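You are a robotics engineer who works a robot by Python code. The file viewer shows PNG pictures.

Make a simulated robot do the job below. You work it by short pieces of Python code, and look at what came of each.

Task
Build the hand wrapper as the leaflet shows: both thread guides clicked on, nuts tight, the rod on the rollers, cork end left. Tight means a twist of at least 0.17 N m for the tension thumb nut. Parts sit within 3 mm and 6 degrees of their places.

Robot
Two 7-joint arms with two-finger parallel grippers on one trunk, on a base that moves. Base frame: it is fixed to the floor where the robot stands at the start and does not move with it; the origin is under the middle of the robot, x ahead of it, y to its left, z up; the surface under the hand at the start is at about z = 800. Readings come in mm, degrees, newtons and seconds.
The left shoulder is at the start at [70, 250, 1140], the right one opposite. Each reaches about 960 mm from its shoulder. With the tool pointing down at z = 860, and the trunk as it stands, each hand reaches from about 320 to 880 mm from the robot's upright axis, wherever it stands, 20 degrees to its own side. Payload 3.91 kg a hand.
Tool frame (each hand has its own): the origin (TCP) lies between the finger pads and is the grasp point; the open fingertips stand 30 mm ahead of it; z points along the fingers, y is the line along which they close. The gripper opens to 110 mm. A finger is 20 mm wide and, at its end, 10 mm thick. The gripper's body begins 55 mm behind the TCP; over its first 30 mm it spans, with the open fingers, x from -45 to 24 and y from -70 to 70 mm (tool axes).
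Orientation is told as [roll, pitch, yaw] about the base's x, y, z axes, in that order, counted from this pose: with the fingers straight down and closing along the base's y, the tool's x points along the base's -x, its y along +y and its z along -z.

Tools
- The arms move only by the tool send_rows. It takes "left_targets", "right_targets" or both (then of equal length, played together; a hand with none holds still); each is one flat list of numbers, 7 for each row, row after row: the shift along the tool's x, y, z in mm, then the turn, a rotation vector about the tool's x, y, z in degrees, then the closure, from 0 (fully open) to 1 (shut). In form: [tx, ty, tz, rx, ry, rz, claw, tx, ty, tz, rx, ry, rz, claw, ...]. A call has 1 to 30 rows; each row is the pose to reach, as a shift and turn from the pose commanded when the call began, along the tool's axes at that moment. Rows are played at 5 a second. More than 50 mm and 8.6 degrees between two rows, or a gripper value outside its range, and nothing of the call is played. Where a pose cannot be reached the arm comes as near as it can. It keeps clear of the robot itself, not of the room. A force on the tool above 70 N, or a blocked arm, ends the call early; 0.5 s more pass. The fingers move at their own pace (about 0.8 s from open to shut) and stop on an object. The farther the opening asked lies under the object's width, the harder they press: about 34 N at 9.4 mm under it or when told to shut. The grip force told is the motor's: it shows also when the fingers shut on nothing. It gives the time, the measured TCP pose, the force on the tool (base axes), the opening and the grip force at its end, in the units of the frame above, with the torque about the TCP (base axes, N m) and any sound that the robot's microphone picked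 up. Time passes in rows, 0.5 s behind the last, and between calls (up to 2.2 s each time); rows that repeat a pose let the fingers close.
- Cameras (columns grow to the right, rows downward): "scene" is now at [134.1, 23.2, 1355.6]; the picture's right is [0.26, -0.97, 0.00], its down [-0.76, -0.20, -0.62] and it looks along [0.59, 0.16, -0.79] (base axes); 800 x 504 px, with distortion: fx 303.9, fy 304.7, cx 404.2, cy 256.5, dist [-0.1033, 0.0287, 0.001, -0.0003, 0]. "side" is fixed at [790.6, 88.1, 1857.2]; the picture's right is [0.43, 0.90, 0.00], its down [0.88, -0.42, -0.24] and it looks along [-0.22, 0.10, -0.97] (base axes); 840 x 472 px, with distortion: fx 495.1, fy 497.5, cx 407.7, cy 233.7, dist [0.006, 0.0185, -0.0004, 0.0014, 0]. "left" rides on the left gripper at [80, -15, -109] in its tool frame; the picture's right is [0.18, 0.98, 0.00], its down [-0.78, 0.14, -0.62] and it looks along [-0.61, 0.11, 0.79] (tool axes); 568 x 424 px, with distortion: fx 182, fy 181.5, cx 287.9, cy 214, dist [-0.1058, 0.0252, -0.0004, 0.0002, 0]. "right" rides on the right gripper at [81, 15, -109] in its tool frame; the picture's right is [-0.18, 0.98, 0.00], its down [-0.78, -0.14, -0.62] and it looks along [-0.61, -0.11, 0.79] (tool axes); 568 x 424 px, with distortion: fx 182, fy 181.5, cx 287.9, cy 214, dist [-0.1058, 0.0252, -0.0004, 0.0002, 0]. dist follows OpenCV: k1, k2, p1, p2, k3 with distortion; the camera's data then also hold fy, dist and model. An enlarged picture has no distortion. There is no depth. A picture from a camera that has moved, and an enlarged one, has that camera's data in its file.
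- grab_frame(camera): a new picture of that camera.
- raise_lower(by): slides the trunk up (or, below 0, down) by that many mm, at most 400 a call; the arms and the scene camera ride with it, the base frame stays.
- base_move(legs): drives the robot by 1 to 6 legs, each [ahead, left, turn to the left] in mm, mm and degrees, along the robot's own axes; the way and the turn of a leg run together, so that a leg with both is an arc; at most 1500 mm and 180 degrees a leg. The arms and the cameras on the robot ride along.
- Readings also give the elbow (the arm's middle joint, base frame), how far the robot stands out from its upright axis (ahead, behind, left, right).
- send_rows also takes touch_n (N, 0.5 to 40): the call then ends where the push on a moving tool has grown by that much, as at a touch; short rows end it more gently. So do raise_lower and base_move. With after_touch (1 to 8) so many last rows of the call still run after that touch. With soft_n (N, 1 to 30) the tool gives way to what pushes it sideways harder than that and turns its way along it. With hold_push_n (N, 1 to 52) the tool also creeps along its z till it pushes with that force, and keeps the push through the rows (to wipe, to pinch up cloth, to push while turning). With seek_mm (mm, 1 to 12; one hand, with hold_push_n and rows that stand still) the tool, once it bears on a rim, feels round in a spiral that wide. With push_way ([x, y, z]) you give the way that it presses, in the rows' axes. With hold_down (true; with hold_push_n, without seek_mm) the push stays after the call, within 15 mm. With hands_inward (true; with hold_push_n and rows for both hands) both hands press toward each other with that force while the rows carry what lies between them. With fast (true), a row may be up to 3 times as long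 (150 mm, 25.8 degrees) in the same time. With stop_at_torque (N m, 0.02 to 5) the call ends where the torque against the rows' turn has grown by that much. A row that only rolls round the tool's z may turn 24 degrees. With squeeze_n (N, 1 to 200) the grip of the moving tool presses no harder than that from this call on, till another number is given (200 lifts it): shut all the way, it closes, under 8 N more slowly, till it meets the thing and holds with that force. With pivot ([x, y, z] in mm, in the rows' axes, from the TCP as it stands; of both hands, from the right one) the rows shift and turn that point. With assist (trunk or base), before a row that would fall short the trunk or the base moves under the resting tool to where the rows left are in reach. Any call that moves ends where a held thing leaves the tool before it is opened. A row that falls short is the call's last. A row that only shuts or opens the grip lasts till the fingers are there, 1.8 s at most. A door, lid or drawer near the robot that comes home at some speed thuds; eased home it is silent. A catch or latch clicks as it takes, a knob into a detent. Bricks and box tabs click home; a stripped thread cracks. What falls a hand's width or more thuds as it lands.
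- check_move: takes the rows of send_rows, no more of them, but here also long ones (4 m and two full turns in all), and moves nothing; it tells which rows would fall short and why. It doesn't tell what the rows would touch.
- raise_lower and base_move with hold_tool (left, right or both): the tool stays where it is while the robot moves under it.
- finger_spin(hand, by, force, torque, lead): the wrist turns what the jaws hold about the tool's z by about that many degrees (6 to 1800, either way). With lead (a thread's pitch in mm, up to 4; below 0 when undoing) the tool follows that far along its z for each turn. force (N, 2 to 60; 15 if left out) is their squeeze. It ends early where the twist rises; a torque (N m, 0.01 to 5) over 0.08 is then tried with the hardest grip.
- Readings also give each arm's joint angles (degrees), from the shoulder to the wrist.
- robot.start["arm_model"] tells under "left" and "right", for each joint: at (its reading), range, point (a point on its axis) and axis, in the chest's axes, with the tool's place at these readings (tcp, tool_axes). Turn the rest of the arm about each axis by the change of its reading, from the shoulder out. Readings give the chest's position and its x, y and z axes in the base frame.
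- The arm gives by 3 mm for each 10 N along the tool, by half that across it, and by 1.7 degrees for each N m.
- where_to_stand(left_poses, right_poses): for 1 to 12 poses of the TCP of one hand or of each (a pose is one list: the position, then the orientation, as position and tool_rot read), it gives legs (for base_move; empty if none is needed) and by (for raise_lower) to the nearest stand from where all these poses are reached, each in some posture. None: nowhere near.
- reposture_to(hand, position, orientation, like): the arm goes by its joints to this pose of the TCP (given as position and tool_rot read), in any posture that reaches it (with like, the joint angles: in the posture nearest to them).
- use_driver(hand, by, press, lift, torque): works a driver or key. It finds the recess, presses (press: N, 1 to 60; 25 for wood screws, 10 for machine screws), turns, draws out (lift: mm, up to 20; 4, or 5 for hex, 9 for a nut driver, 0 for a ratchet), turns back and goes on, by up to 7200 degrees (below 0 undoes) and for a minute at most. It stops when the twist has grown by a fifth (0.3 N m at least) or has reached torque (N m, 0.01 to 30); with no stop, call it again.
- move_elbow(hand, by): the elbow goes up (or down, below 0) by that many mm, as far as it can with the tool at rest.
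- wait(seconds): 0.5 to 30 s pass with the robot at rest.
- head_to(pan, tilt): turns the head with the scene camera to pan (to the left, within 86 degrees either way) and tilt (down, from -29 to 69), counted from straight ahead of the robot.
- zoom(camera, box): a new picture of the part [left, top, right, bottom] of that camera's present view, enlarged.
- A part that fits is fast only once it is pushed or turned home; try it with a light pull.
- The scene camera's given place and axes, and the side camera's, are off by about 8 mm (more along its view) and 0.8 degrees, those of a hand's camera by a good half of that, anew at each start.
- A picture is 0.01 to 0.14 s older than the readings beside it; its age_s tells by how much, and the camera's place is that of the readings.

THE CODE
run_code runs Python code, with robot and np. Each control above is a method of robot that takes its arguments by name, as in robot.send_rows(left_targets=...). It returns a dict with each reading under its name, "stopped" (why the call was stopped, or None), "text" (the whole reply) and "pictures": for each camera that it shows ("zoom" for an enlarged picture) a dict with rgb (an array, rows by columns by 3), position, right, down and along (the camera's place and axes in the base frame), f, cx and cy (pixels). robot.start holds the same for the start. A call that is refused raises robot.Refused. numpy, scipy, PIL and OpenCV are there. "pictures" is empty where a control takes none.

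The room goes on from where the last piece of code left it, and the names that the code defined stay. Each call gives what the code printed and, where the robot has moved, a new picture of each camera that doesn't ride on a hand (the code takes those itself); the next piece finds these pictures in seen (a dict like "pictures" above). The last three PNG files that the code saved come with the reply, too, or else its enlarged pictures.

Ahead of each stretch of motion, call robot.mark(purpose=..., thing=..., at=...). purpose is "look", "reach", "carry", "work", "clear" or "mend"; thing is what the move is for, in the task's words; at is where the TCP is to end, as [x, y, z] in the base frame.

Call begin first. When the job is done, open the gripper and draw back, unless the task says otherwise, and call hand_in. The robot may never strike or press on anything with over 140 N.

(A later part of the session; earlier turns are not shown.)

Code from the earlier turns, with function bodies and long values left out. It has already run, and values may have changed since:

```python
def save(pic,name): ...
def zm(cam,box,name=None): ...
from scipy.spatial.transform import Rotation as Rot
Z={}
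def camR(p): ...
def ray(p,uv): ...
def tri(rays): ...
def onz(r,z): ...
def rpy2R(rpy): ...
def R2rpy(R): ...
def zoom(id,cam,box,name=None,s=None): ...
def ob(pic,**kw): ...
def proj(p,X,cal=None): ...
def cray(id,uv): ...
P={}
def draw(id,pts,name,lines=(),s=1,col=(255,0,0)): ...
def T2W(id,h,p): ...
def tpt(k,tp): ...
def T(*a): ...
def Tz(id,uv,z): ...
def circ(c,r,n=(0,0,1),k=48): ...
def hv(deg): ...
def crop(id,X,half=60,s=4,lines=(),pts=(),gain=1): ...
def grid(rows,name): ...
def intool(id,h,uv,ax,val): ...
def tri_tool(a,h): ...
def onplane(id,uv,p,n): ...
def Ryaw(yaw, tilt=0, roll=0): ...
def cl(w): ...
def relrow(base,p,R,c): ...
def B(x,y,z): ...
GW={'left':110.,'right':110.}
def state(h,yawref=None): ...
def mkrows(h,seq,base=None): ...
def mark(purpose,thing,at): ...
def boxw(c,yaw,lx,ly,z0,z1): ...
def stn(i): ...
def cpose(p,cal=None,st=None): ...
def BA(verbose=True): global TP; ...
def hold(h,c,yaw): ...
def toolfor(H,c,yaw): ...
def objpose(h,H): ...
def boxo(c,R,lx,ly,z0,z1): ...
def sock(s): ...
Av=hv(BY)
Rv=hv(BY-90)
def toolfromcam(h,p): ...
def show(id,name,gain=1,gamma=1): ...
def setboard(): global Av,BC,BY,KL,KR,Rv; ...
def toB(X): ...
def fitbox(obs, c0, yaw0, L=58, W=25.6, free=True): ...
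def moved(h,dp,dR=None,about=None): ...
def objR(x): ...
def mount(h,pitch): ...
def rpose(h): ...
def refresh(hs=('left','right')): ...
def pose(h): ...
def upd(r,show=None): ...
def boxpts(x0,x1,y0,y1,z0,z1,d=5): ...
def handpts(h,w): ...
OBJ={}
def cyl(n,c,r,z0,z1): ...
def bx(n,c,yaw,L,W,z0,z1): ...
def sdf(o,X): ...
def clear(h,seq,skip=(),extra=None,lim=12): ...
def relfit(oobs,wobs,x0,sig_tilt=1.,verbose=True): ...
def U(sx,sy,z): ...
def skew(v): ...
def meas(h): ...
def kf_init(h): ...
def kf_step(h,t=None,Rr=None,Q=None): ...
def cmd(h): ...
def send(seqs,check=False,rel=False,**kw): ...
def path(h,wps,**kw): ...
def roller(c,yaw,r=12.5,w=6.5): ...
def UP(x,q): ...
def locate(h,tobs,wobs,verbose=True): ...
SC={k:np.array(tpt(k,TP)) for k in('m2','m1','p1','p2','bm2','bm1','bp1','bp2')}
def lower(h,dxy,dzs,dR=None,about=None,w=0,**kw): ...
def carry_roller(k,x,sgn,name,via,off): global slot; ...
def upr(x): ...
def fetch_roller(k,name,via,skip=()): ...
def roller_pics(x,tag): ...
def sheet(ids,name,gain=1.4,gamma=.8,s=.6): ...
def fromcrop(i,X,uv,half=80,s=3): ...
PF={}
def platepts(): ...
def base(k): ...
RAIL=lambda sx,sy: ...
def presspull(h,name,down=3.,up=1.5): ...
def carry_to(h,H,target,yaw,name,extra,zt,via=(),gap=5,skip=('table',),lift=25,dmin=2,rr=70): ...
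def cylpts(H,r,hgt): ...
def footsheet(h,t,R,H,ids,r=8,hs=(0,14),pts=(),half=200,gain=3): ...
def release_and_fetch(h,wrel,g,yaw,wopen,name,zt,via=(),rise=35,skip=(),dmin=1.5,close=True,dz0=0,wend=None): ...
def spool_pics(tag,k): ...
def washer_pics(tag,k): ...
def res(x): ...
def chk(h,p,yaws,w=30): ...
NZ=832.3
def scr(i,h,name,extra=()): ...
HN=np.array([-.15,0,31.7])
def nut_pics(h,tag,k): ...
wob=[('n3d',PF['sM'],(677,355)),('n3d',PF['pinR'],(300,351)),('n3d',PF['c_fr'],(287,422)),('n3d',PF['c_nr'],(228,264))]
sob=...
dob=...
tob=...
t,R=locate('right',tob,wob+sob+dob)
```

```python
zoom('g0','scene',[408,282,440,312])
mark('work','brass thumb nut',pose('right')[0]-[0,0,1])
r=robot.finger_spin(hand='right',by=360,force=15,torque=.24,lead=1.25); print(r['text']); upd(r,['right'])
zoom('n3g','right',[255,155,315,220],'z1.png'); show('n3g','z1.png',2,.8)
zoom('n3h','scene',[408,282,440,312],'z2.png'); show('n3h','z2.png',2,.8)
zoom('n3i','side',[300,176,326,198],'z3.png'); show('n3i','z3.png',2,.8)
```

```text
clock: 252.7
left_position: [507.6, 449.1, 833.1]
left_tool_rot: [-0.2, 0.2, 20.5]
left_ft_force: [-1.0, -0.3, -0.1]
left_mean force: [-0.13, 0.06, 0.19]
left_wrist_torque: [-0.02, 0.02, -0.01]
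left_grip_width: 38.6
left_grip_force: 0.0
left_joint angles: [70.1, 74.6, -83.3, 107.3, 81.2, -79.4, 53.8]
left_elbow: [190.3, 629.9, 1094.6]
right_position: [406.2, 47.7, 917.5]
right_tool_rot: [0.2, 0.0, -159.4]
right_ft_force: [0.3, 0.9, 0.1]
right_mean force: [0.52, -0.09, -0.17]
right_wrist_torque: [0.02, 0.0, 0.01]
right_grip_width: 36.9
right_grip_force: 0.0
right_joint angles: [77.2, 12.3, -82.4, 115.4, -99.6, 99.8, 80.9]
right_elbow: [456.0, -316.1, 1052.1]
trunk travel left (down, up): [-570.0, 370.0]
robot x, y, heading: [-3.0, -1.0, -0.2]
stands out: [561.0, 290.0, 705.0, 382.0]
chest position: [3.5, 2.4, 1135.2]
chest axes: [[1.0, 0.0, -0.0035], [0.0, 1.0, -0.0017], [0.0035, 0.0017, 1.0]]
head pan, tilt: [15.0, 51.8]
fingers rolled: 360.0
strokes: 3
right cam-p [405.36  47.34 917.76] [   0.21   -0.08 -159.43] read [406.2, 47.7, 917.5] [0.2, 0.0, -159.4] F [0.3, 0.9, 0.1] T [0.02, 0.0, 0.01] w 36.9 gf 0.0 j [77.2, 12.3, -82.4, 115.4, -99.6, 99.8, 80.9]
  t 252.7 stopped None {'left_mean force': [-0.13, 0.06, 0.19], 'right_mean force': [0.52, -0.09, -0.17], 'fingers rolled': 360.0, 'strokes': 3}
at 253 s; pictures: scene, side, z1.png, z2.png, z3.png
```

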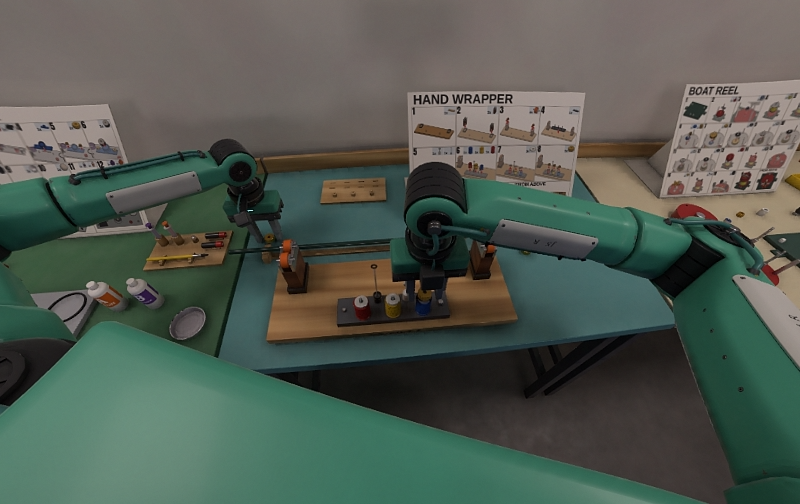

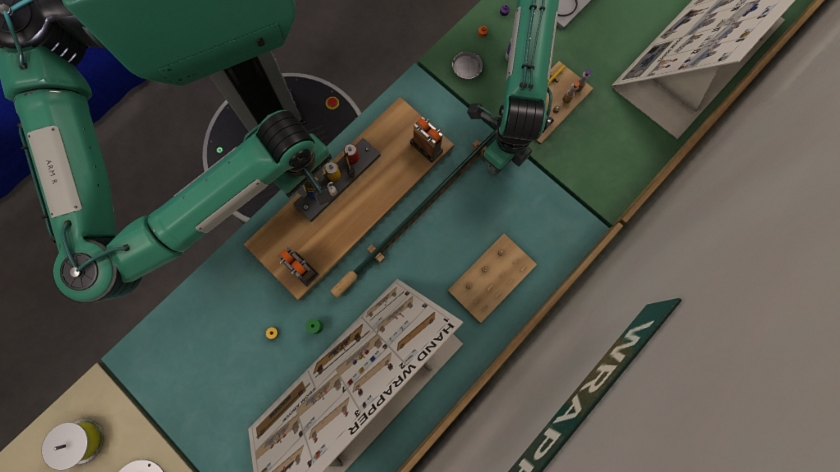

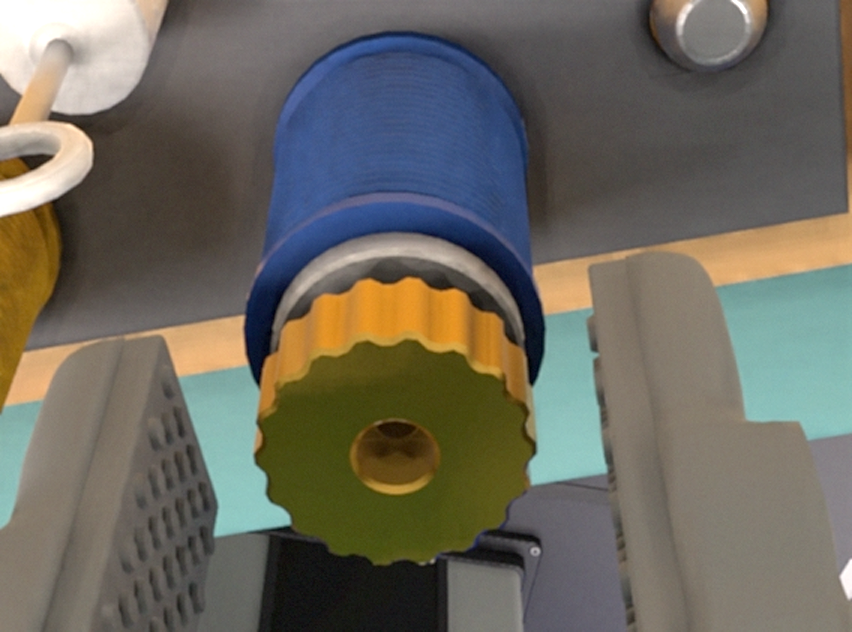

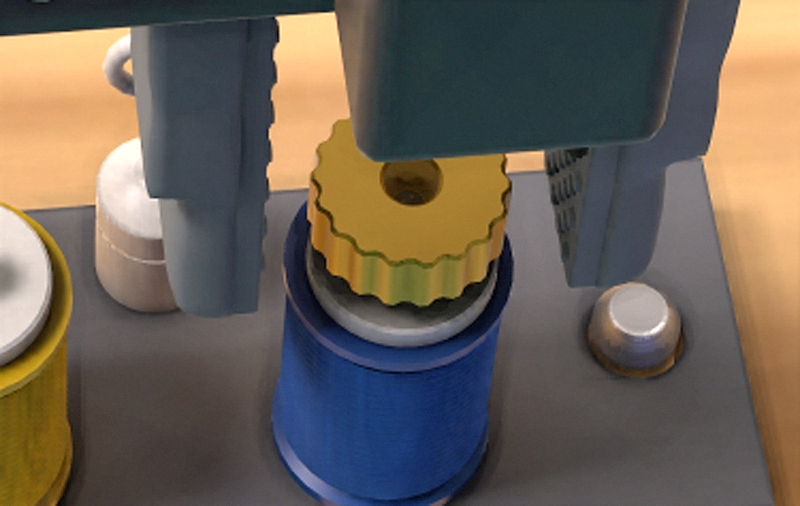

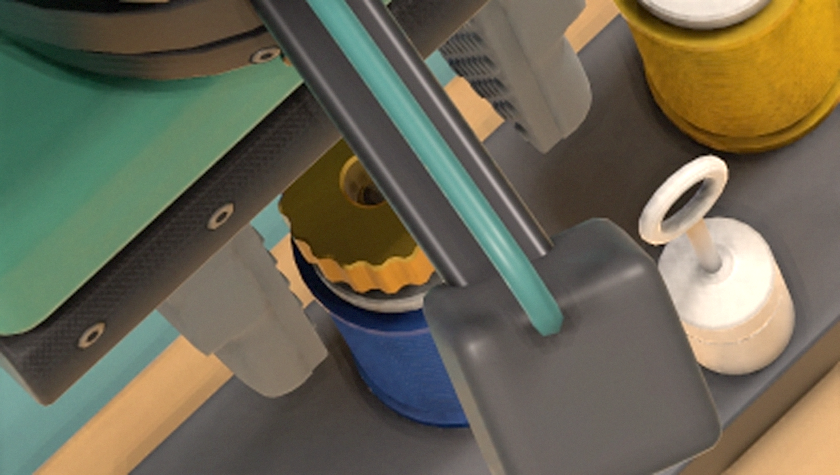

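```python
kf_init('right'); GW['right']=36.9
print(T('n3g',(394,456),'n3h',(411,181)))
print(T('n3i',(364,180),'n3h',(411,181)))
def onaxis(i,uv,c):
    zs=np.linspace(880,915,351); e=[np.linalg.norm(proj(Z[i],np.array([c[0],c[1],z]))-uv) for z in zs]; return round(zs[np.argmin(e)],1),round(min(e),1)
print(onaxis('n3h',(411,181),PF['sR']),onaxis('n3i',(364,180),PF['sR']))
c=PF['sR'][:2]
draw('n3h',[PF['pinR']],'z1.png',[circ([*c,z],r) for z,r in((900.4,12),(890.4,12),(884.3,12),(880.2,14.5))])
print(proj(Z['n3h'],PF['pinR']))
```

```text
(array([406.39,  47.36, 900.37]), [0.1, 0.1])
(array([406.53,  47.38, 900.14]), [0.0, 0.0])
(np.float64(899.9), np.float64(6.2)) (np.float64(900.5), np.float64(6.6))
[636.86 307.41]
at 253 s; pictures: z1.png
```

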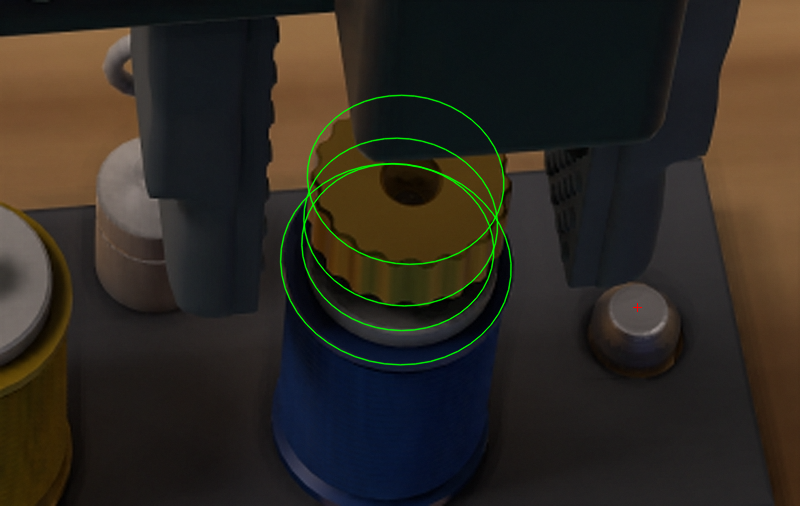

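```python
r=robot.finger_spin(hand='right',by=1440,force=15,torque=.24,lead=1.1); print(r['text'][r['text'].find('right_position'):]); upd(r,['right'])
zoom('n3g','right',[255,155,315,220],'z1.png'); show('n3g','z1.png',2,.8)
zoom('n3h','scene',[408,282,440,312],'z2.png'); show('n3h','z2.png',2,.8)
zoom('n3i','side',[300,176,326,198],'z3.png'); show('n3i','z3.png',2,.8)
```

```text
right_position: [406.7, 46.5, 915.2]
right_tool_rot: [-0.4, -0.8, 130.8]
right_ft_force: [-0.2, -1.0, 0.7]
right_mean force: [-0.2, -0.2, -0.07]
right_wrist_torque: [0.04, 0.03, 0.0]
right_grip_width: 35.9
right_grip_force: 0.0
right_joint angles: [74.6, 12.7, -80.4, 115.7, -101.3, 101.0, 149.8]
right_elbow: [449.4, -319.4, 1033.8]
trunk travel left (down, up): [-570.0, 370.0]
robot x, y, heading: [-3.0, -1.0, -0.2]
stands out: [561.0, 290.0, 705.0, 386.0]
chest position: [3.5, 2.4, 1135.2]
chest axes: [[1.0, 0.0, -0.0035], [0.0, 1.0, -0.0017], [0.0035, 0.0017, 1.0]]
head pan, tilt: [15.0, 51.8]
fingers rolled: 1150.0
strokes: 7
right cam-p [407.53  47.46 914.02] [ -0.37  -0.72 130.77] read [406.7, 46.5, 915.2] [-0.4, -0.8, 130.8] F [-0.2, -1.0, 0.7] T [0.04, 0.03, 0.0] w 35.9 gf 0.0 j [74.6, 12.7, -80.4, 115.7, -101.3, 101.0, 149.8]
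  t 317.4 stopped None {'left_mean force': [0.18, 0.13, 0.04], 'right_mean force': [-0.2, -0.2, -0.07], 'fingers rolled': 1150.0, 'strokes': 7}
at 317 s; pictures: scene, side, z1.png, z2.png, z3.png
```

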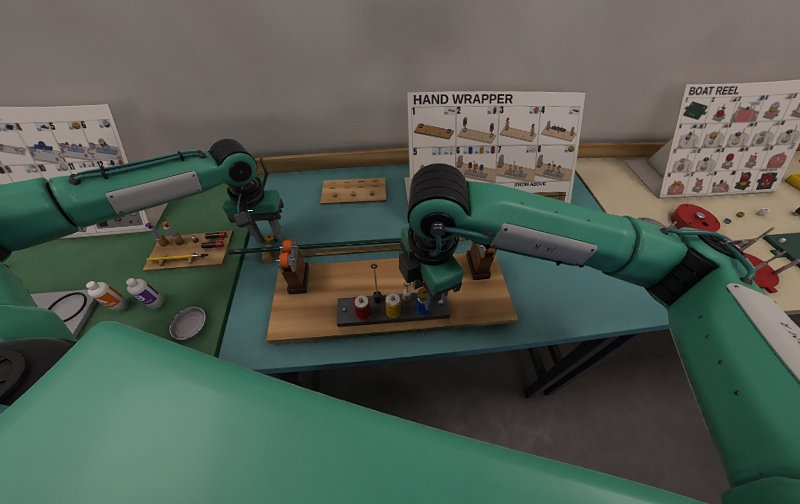

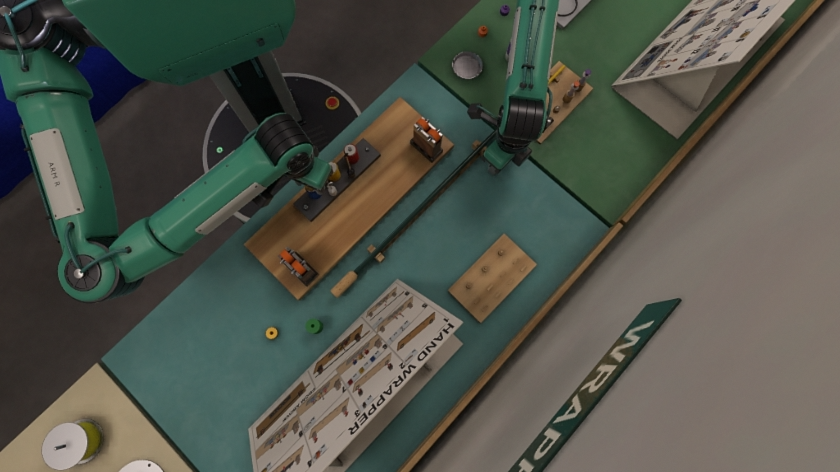

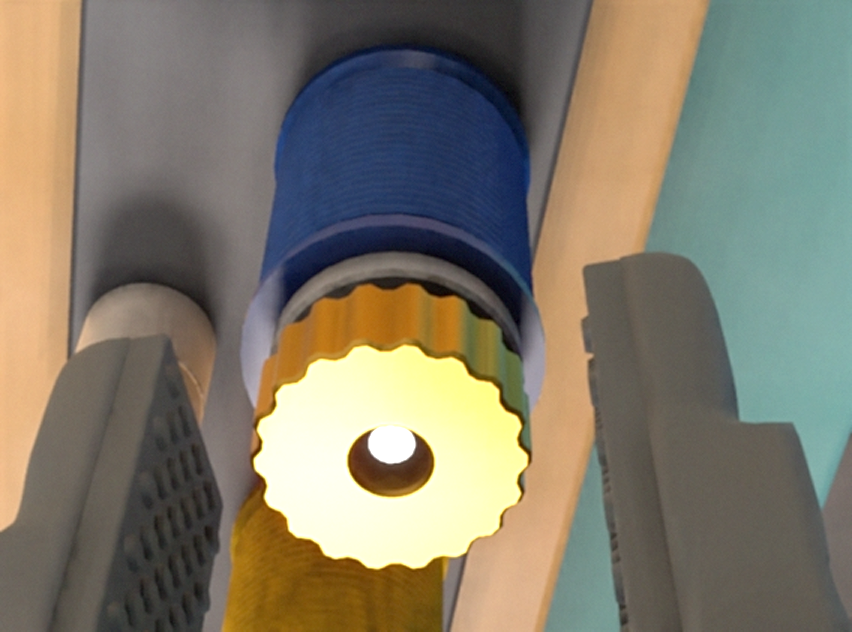

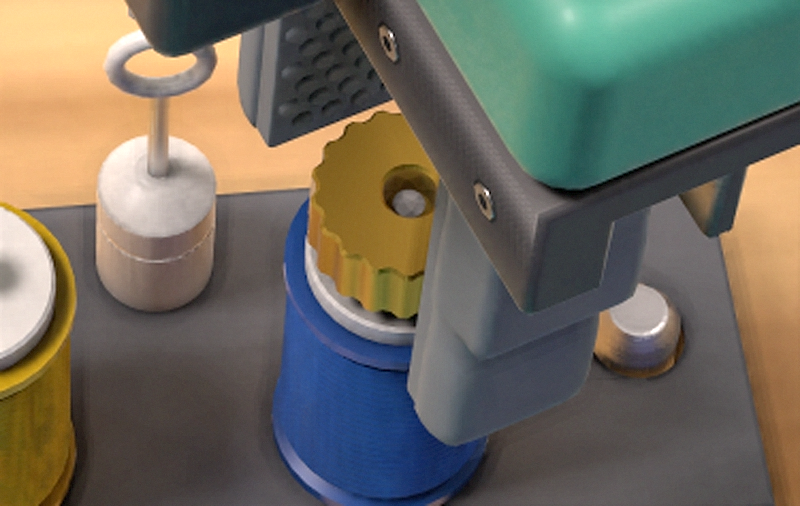

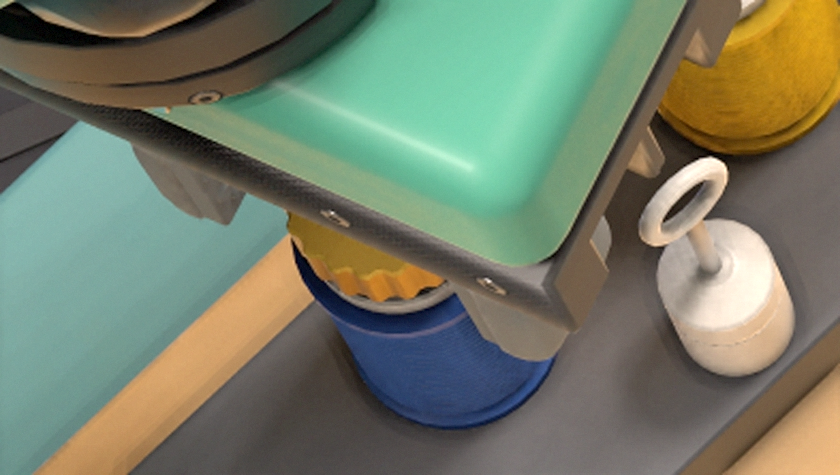

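```python
print(r['text'][:400]); print({k:v for k,v in r.items() if k not in('pictures','text') and not k.startswith('left')})
print(T('n3g',(391,461),'n3h',(412,192)))
```

```text
clock: 317.4
left_position: [507.7, 449.0, 833.1]
left_tool_rot: [-0.2, 0.2, 20.5]
left_ft_force: [0.6, -0.2, -0.1]
left_mean force: [0.18, 0.13, 0.04]
left_wrist_torque: [-0.01, 0.03, 0.01]
left_grip_width: 38.6
left_grip_force: 0.0
left_joint angles: [70.1, 74.6, -83.3, 107.3, 81.2, -79.4, 53.8]
left_elbow: [190.3, 629.9, 1094.6]
right_position: [406.7, 46.5, 915.2]
right_tool_rot: [-0.4, -0.8, 
{'stopped': None, 'clock': 317.4, 'right_position': [406.7, 46.5, 915.2], 'right_tool_rot': [-0.4, -0.8, 130.8], 'right_ft_force': [-0.2, -1.0, 0.7], 'right_mean force': [-0.2, -0.2, -0.07], 'right_wrist_torque': [0.04, 0.03, 0.0], 'right_grip_width': 35.9, 'right_grip_force': 0.0, 'right_joint angles': [74.6, 12.7, -80.4, 115.7, -101.3, 101.0, 149.8], 'right_elbow': [449.4, -319.4, 1033.8], 'trunk travel left (down, up)': [-570.0, 370.0], 'robot x, y, heading': [-3.0, -1.0, -0.2], 'stands out': [561.0, 290.0, 705.0, 386.0], 'chest position': [3.5, 2.4, 1135.2], 'chest axes': [[1.0, 0.0, -0.0035], [0.0, 1.0, -0.0017], [0.0035, 0.0017, 1.0]], 'head pan, tilt': [15.0, 51.8], 'fingers rolled': 1150.0, 'strokes': 7}
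(array([407.64,  47.41, 896.21]), [0.2, 0.2])
at 317 s; pictures: none, as the robot has not moved
```

```python
kf_init('right'); GW['right']=35.9
def spinrows(angles,w,dz=None):
    return [[0,0,0 if dz is None else dz[i],0,0,float(a),1. if w==0 else 1-w/110] for i,a in enumerate(angles)]
# back stroke with open fingers, straightening the lean about the nut
h='right'; p0,R0_=cmd(h); y0=-229.2; nutc=p0+R0_@np.array([0,0,24.])
seq=[]
for y in (-221,-200,-177,-154,-131,-114,-110):
    f=(y-y0)/(-110-y0); lean=Rot.from_matrix(R0_@Ryaw(y0).T).as_rotvec()*(1-f)
    seq.append((None,Rot.from_rotvec(lean).as_matrix()@Ryaw(y),35.9-f*5))
rows=[]
for _,Rq,w in seq:
    pq=nutc-Rq@np.array([0,0,24.]); rv=np.degrees(Rot.from_matrix(R0_.T@Rq).as_rotvec()); rows.append([*(R0_.T@(pq-p0)),*rv,1-w/110])
print(np.round(rows,2))
try:
    print(robot.check_move(right_targets=np.array(rows).ravel().tolist())['text'])
except Exception as e: print(e)
```

```text
[[  -0.02   -0.01    0.     -0.03    0.04   -8.2     0.68]
 [  -0.07   -0.04    0.     -0.13    0.14  -29.2     0.68]
 [  -0.12   -0.07    0.     -0.29    0.2   -52.21    0.69]
 [  -0.18   -0.1     0.     -0.48    0.21  -75.21    0.7 ]
 [  -0.23   -0.13    0.     -0.71    0.15  -98.21    0.71]
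 [  -0.27   -0.15    0.     -0.89    0.05 -115.22    0.72]
 [  -0.28   -0.16    0.     -0.93    0.02 -119.22    0.72]]
every row is in reach
at 317 s; pictures: scene, side
```

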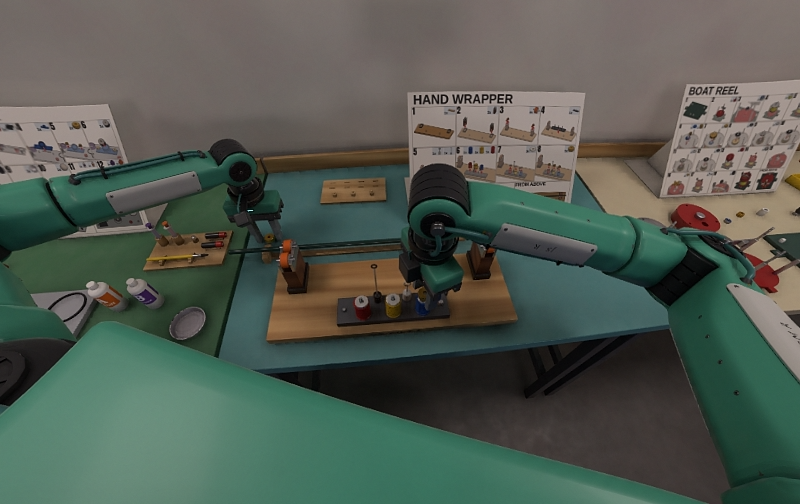

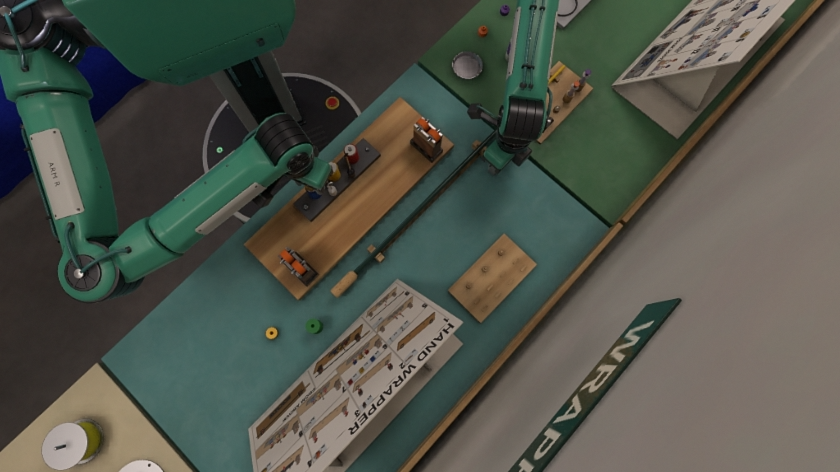

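```python
def raw(h,rows,**kw):
    rows=np.array(rows,float); r=robot.send_rows(**{h+'_targets':[float(x) for x in rows.ravel()]},**kw); upd(r,[h]); return r
mark('work','brass thumb nut',p0)
rows2=rows+[rows[-1][:6]+[1.]]
try:
    r=raw('right',rows2,squeeze_n=200)
except robot.Refused as e: print('refused',e)
zoom('n3g','right',[255,155,315,220],'z1.png'); show('n3g','z1.png',1.6,.8)
```

```text
right cam-p [405.06  47.14 915.7 ] [   0.12   -0.23 -109.66] read [406.1, 47.9, 914.8] [0.1, -0.2, -109.7] F [0.7, -0.8, 0.0] T [0.04, 0.03, 0.02] w 22.3 gf 34.3 j [82.5, 12.8, -87.8, 115.3, -96.6, 93.8, 31.8]
  t 319.7 stopped None {}
at 320 s; pictures: scene, side, z1.png
```

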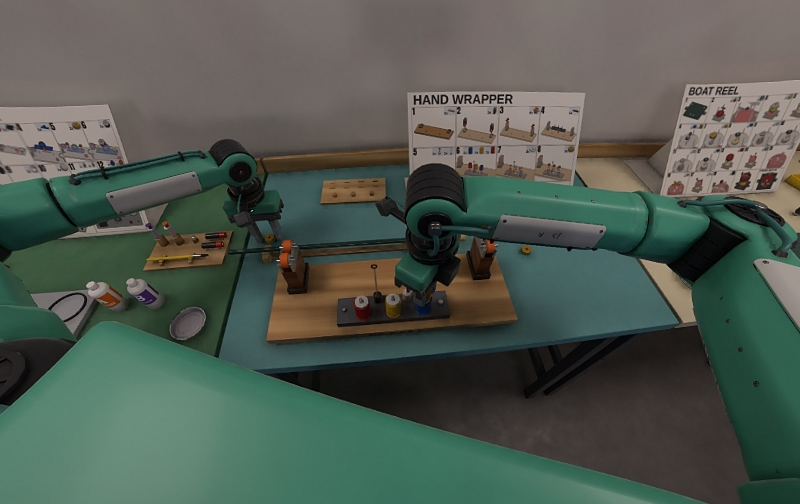

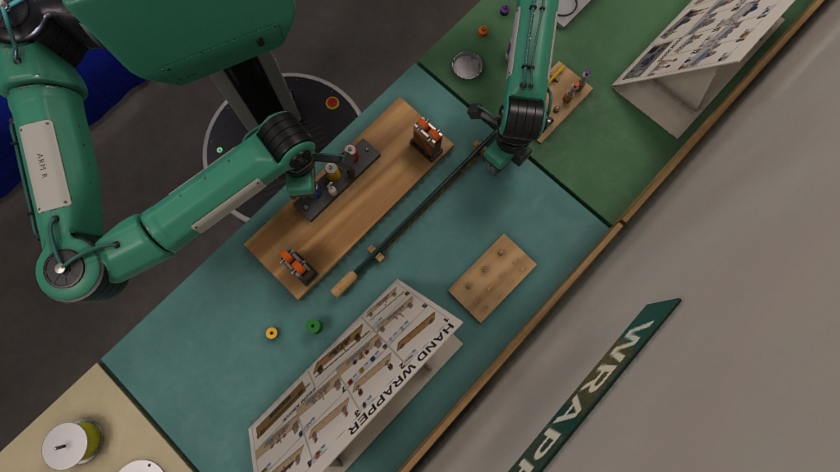

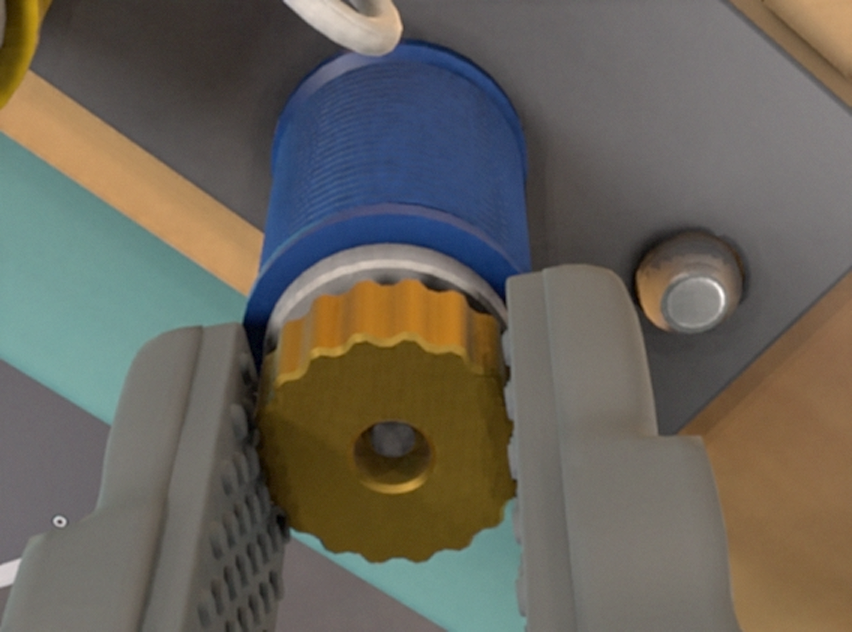

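```python
ang=np.arange(1,31)*3.5
r=raw('right',spinrows(ang,0),stop_at_torque=.2)
zoom('n3g','right',[255,155,315,220],'z1.png'); show('n3g','z1.png',1.6,.8)
```

```text
right cam-p [406.92  47.93 915.81] [   0.08   -0.38 -116.38] read [408.0, 48.2, 914.6] [0.1, -0.4, -116.4] F [0.5, 1.8, 0.0] T [0.0, -0.04, -0.06] w 22.3 gf 33.8 j [82.3, 12.7, -87.5, 115.1, -96.5, 94.2, 38.3]
  t 320.8 stopped stopped in row 3 (right hand): the torque grew by the amount asked; the commanded pose is now the measured one {}
at 321 s; pictures: scene, side, z1.png
```

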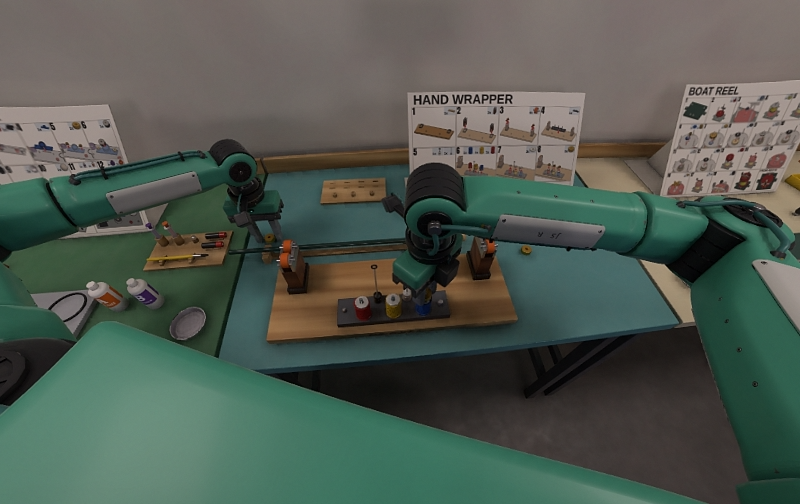

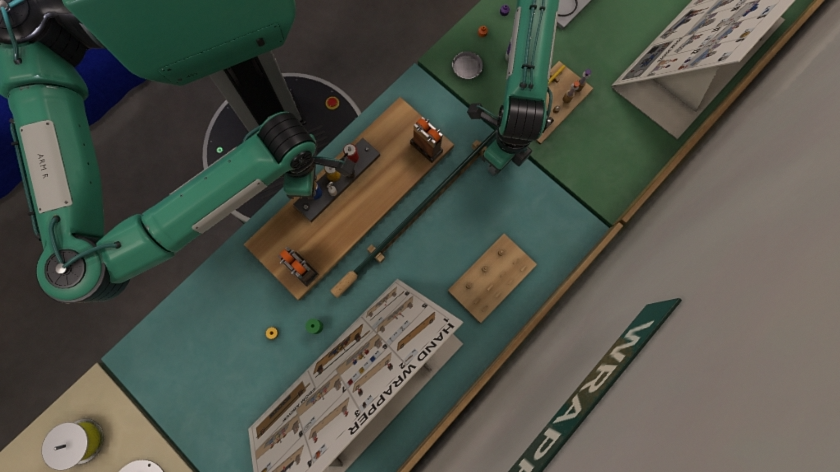

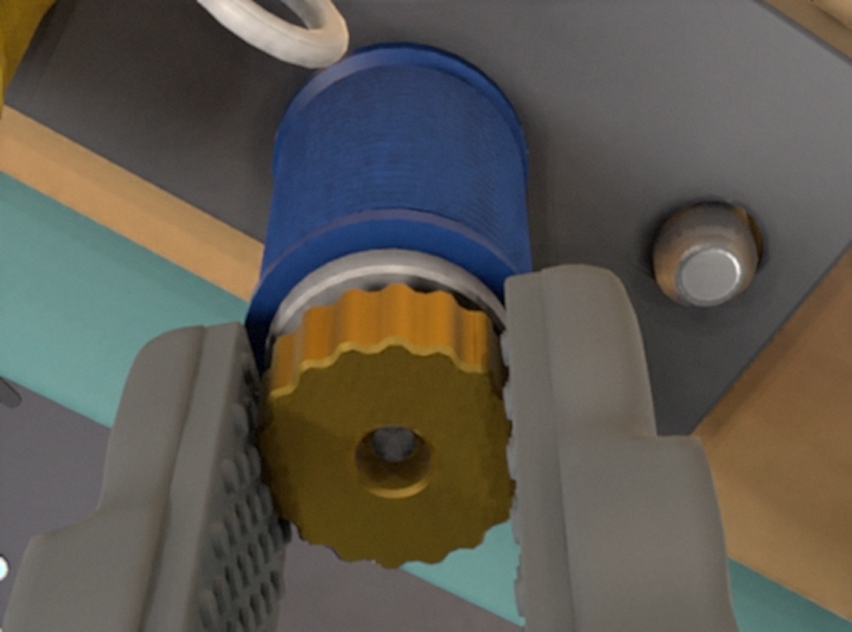

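```python
def tq(h,n=6):
    v=[]
    for i in range(n):
        r=robot.grab_frame(camera=h); 
        if h+'_wrist_torque' in r: v.append(r[h+'_wrist_torque'])
    return np.array(v)
print(tq('right'))
r=raw('right',spinrows([1,2,3,4,5,6],0),stop_at_torque=.36)
print(tq('right'))
zoom('n3j','right',[255,155,315,220],'z1.png'); show('n3j','z1.png',1.6,.8)
```

```text
[]
right cam-p [406.08  47.29 915.53] [   0.01   -0.45 -121.63] read [407.5, 48.1, 914.6] [0.2, -0.3, -121.6] F [-0.9, 0.6, 0.6] T [0.01, -0.02, 0.26] w 22.3 gf 34.7 j [82.1, 12.7, -87.3, 115.1, -96.6, 94.4, 43.6]
  t 323.1 stopped None {}
[]
at 323 s; pictures: scene, side, z1.png
```

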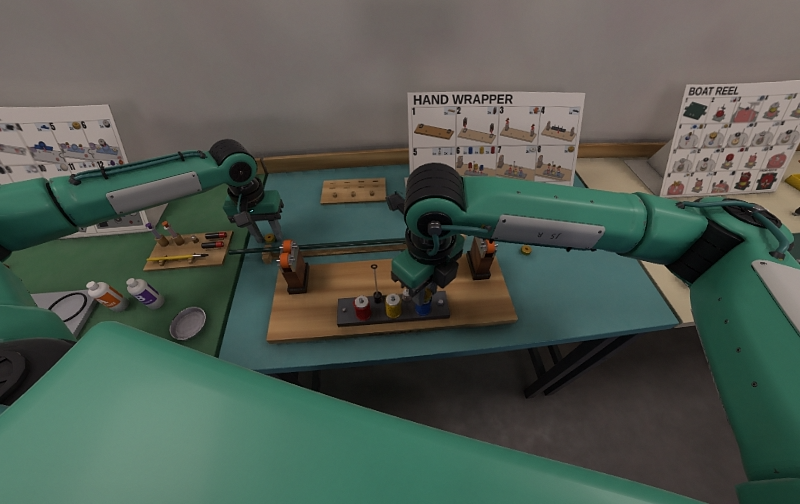

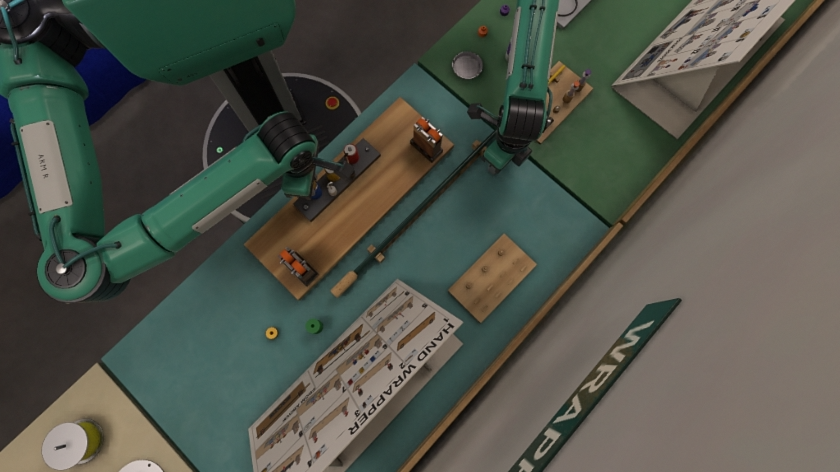

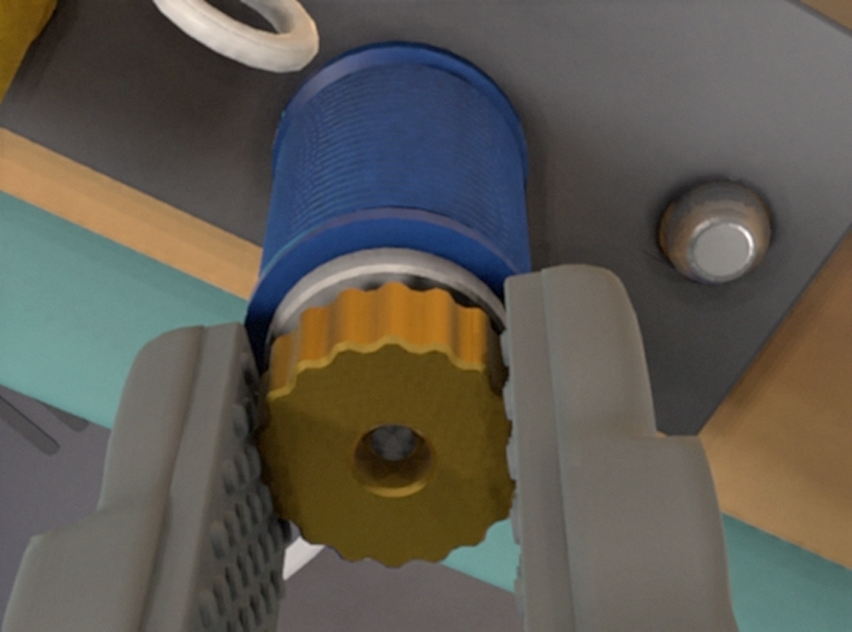

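```python
OBJ['blueN']=['c',PF['sR'][:2].copy(),12,884,897.6]
for h,k in(('left','sL'),('right','sM')):
    out=[]
    for y in range(-200,80,10):
        row=[y]
        for w in(23,31):
            F,Bd=handpts(h,w); X=np.vstack([F,Bd])@Ryaw(y).T+[PF[k][0],PF[k][1],916]
            row.append(round(float(min(sdf(OBJ[n],X).min() for n in('gbr','gbs','gwr'))),1))
        out.append(row)
    print(h,out)
```

```text
left [[-200, 19.8, 19.8], [-190, 19.6, 19.6], [-180, 18.8, 18.8], [-170, 17.9, 17.9], [-160, 15.5, 15.5], [-150, 11.0, 10.4], [-140, 7.2, 6.2], [-130, 5.8, 2.6], [-120, 6.9, 3.7], [-110, 7.3, 4.1], [-100, 6.9, 3.7], [-90, 5.7, 2.7], [-80, 7.6, 7.0], [-70, 11.8, 11.8], [-60, 15.8, 15.8], [-50, 17.9, 17.9], [-40, 18.8, 18.8], [-30, 19.6, 19.6], [-20, 19.8, 19.8], [-10, 19.6, 19.6], [0, 18.8, 18.8], [10, 17.9, 17.9], [20, 15.5, 15.5], [30, 11.0, 10.4], [40, 7.2, 6.2], [50, 5.8, 2.6], [60, 6.9, 3.7], [70, 7.3, 4.1]]
right [[-200, 6.8, 3.5], [-190, 5.7, 2.2], [-180, 6.9, 5.8], [-170, 10.6, 9.9], [-160, 15.0, 14.9], [-150, 12.5, 11.8], [-140, 9.9, 7.9], [-130, 9.4, 5.7], [-120, 10.8, 6.8], [-110, 11.6, 7.6], [-100, 11.2, 7.2], [-90, 9.9, 5.9], [-80, 9.4, 6.6], [-70, 11.3, 10.3], [-60, 7.7, 7.2], [-50, 5.5, 2.7], [-40, 6.7, 3.4], [-30, 7.1, 3.9], [-20, 6.8, 3.5], [-10, 5.7, 2.2], [0, 6.9, 5.8], [10, 10.6, 9.9], [20, 15.0, 14.9], [30, 12.5, 11.8], [40, 9.9, 7.9], [50, 9.4, 5.7], [60, 10.8, 6.8], [70, 11.6, 7.6]]
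at 323 s; pictures: none, as the robot has not moved
```

```python
kf_init('right')
h='right'; p0,R=cmd(h); GW[h]=33
P['nut2']=np.array([636.9,-151.8,813.8]); gR=np.array([*P['nut2'][:2],NZ])
sR=[(p0,R,33)]+path(h,[dict(p=p0+[0,0,30],R=R,w=33,v=22),dict(p=[p0[0],p0[1],990],r=35),dict(p=[gR[0],gR[1],985],R=Ryaw(-62),w=42,r=45),dict(p=gR+[0,0,22],v=34),dict(p=gR,v=16,w=38)],start=(p0,R))
dr=clear('right',sR,skip=('nut2','blueP','blueN'),lim=25)
pl,Rl=cmd('left'); pl2=pl+Rl@np.array([.35,0,1.2])
sL=[(pl,Rl,38)]*(len(sR)-4)+[(pl2,Rl,38)]+[(pl2,Rl,0)]*3
r=send({'left':sL,'right':sR},check=True)
if dr>1 and 'every row' in r['text']:
    mark('reach','brass thumb nuts',gR); send({'left':sL,'right':sR},squeeze_n=200)
    zoom('n1b','left',[260,175,320,220],'z1.png'); show('n1b','z1.png',2,.8)
    t,R=pose('left'); print(proj(Z['n1b'],t+R@np.array([0,0,19.2])))
    zoom('n2a','right',[235,150,335,230]); draw('n2a',[P['nut2']],'z2.png',[circ(P['nut2'],12)])
    zoom('chk','scene',[345,275,440,335],'z3.png')
```

```text
18 rows; near: {'table': (1.7, 17), 'U2': (20.2, 17), 'rRf': (24.1, 17), 'st2': (13.3, 1), 'yellowP': (16.3, 0)}
18 rows: every row is in reach
left cam-p [509.39 449.   832.86] [-0.28  0.05 20.58] read [506.1, 449.3, 832.2] [-0.3, 0.2, 20.5] F [0.1, -0.3, 0.6] T [0.02, -0.02, 0.02] w 23.0 gf 34.4 j [69.9, 74.8, -83.3, 107.3, 81.2, -79.1, 53.6]
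right cam-p [ 636.66 -152.62  832.32] [ -0.2    0.1  -61.98] read [638.7, -151.5, 832.4] [-0.2, 0.2, -62.0] F [-0.4, 0.4, 0.0] T [0.0, 0.0, -0.02] w 38.1 gf 0.0 j [75.9, 32.0, -85.6, 87.4, -101.7, 86.3, -62.7]
  t 327.2 stopped None {}
  kf left innov [-0.25  0.96  0.74] [-0.35  0.05 -0.19] cmd [507.96 448.34 831.84] [-0.02  0.   20.69]
  kf right innov [ 0.84 -0.32  0.06] [0.04 0.25 0.04] cmd [ 637.4  -151.93  832.18] [ -0.09   0.04 -61.96]
[422.49 325.39]
at 327 s; pictures: scene, side, z1.png, z2.png, z3.png
```

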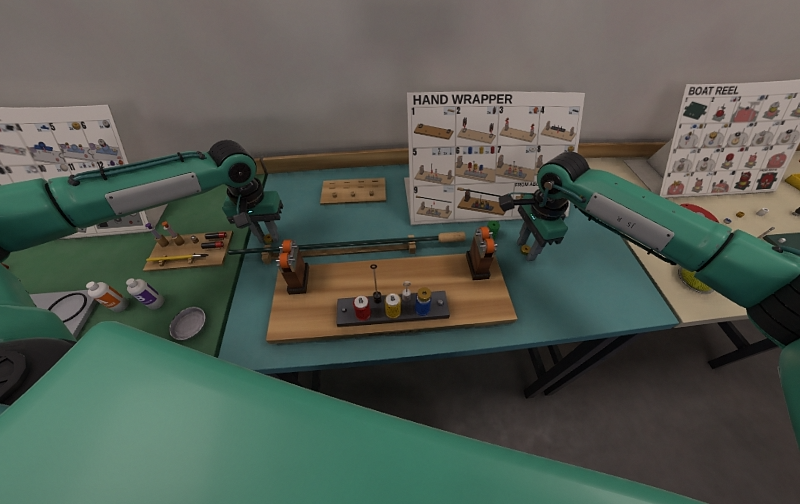

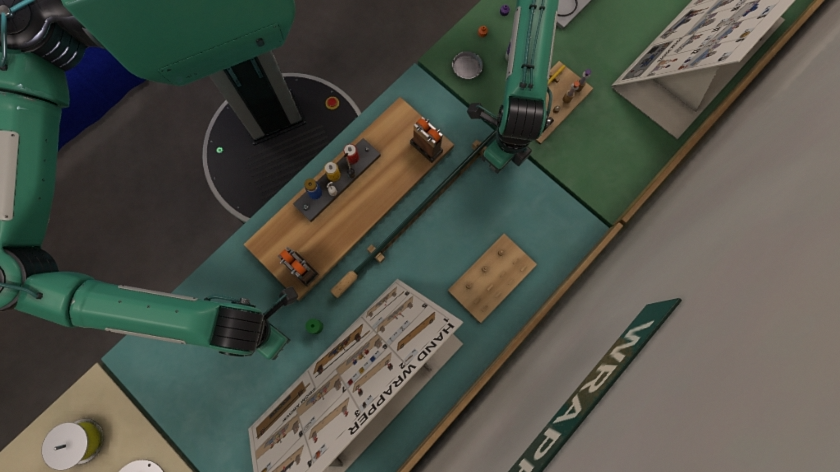

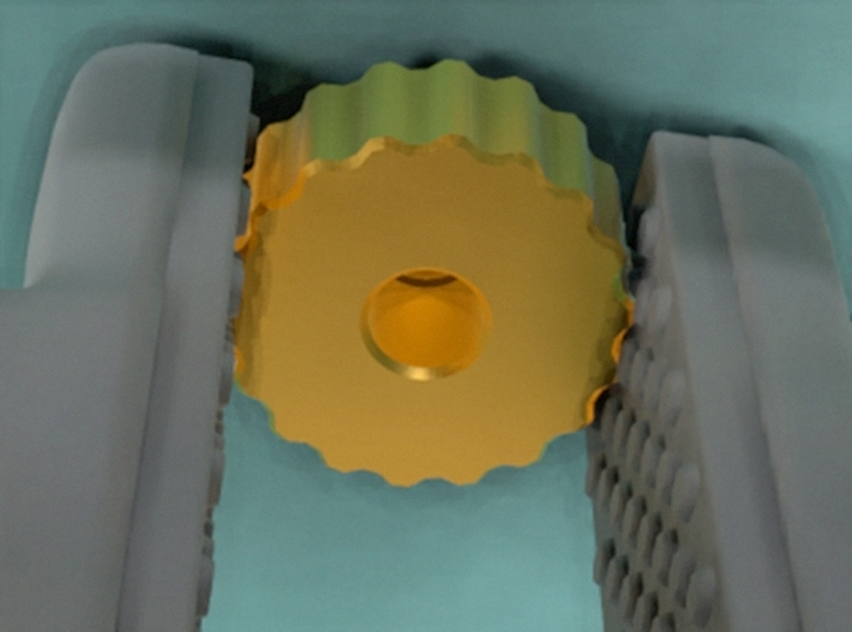

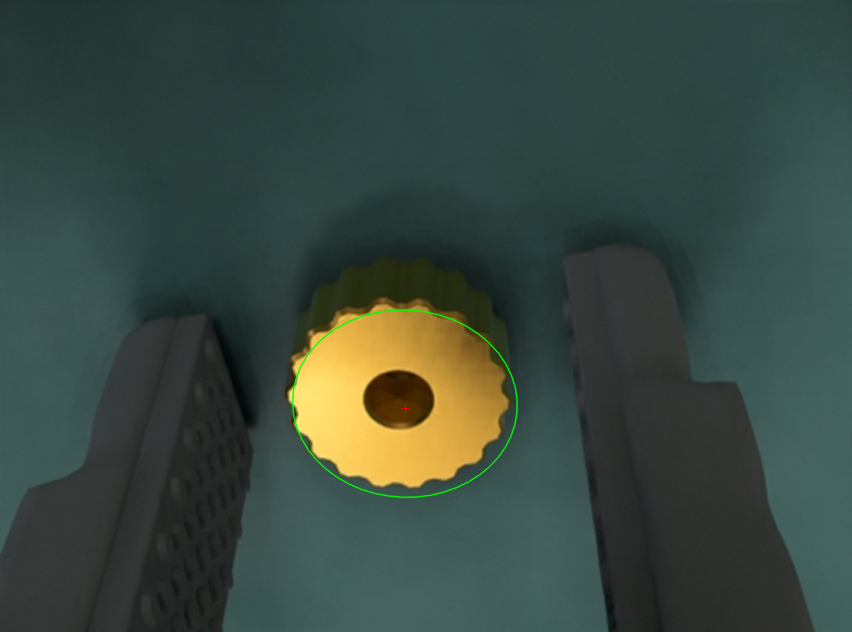

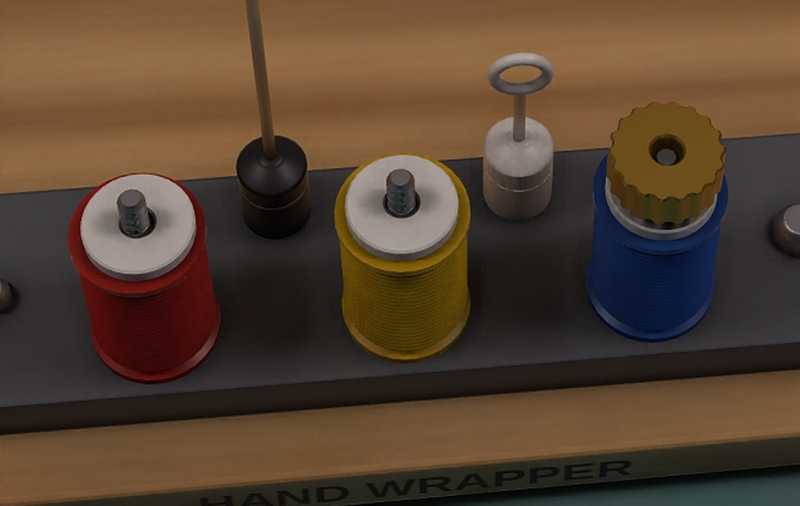

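```python
zoom('pd','side',[295,135,385,215]); 
draw('chk',platepts(),'z1.png'); draw('pd',platepts(),'z2.png')
for i in('chk','pd'): print(i,{k:np.round(proj(Z[i],PF[k]),1).tolist() for k in PF})
zoom('pd2','side',[322,142,362,182],'z3.png'); print({k:np.round(proj(Z['pd2'],PF[k]),1).tolist() for k in ('sL','sM','ringB','ringW')})
```

```text
chk {'sL': [125.5, 199.4], 'sM': [395.5, 178.0], 'sR': [661.9, 156.7], 'gL': [268.9, 184.4], 'gR': [513.1, 164.3], 'pinL': [-9.6, 285.8], 'pinR': [800.3, 217.8], 'c_fl': [-64.0, 204.5], 'c_fr': [832.0, 128.7], 'c_nl': [-71.7, 419.3], 'c_nr': [879.7, 332.6], 'ringB': [236.5, -69.2], 'ringW': [516.2, 74.4]}
pd {'sL': [476.6, 72.5], 'sM': [360.9, 180.7], 'sR': [243.0, 291.0], 'gL': [487.0, 221.2], 'gR': [375.6, 327.6], 'pinL': [580.2, 80.3], 'pinR': [215.9, 426.5], 'c_fl': [659.7, 108.4], 'c_fr': [244.5, 506.2], 'c_nl': [554.9, 14.2], 'c_nr': [139.5, 409.1], 'ringB': [455.5, 116.6], 'ringW': [359.5, 293.8]}
{'sL': [509.5, 62.0], 'sM': [278.0, 278.5], 'ringB': [467.2, 150.3], 'ringW': [275.2, 504.6]}
at 327 s; pictures: z1.png, z2.png, z3.png
```

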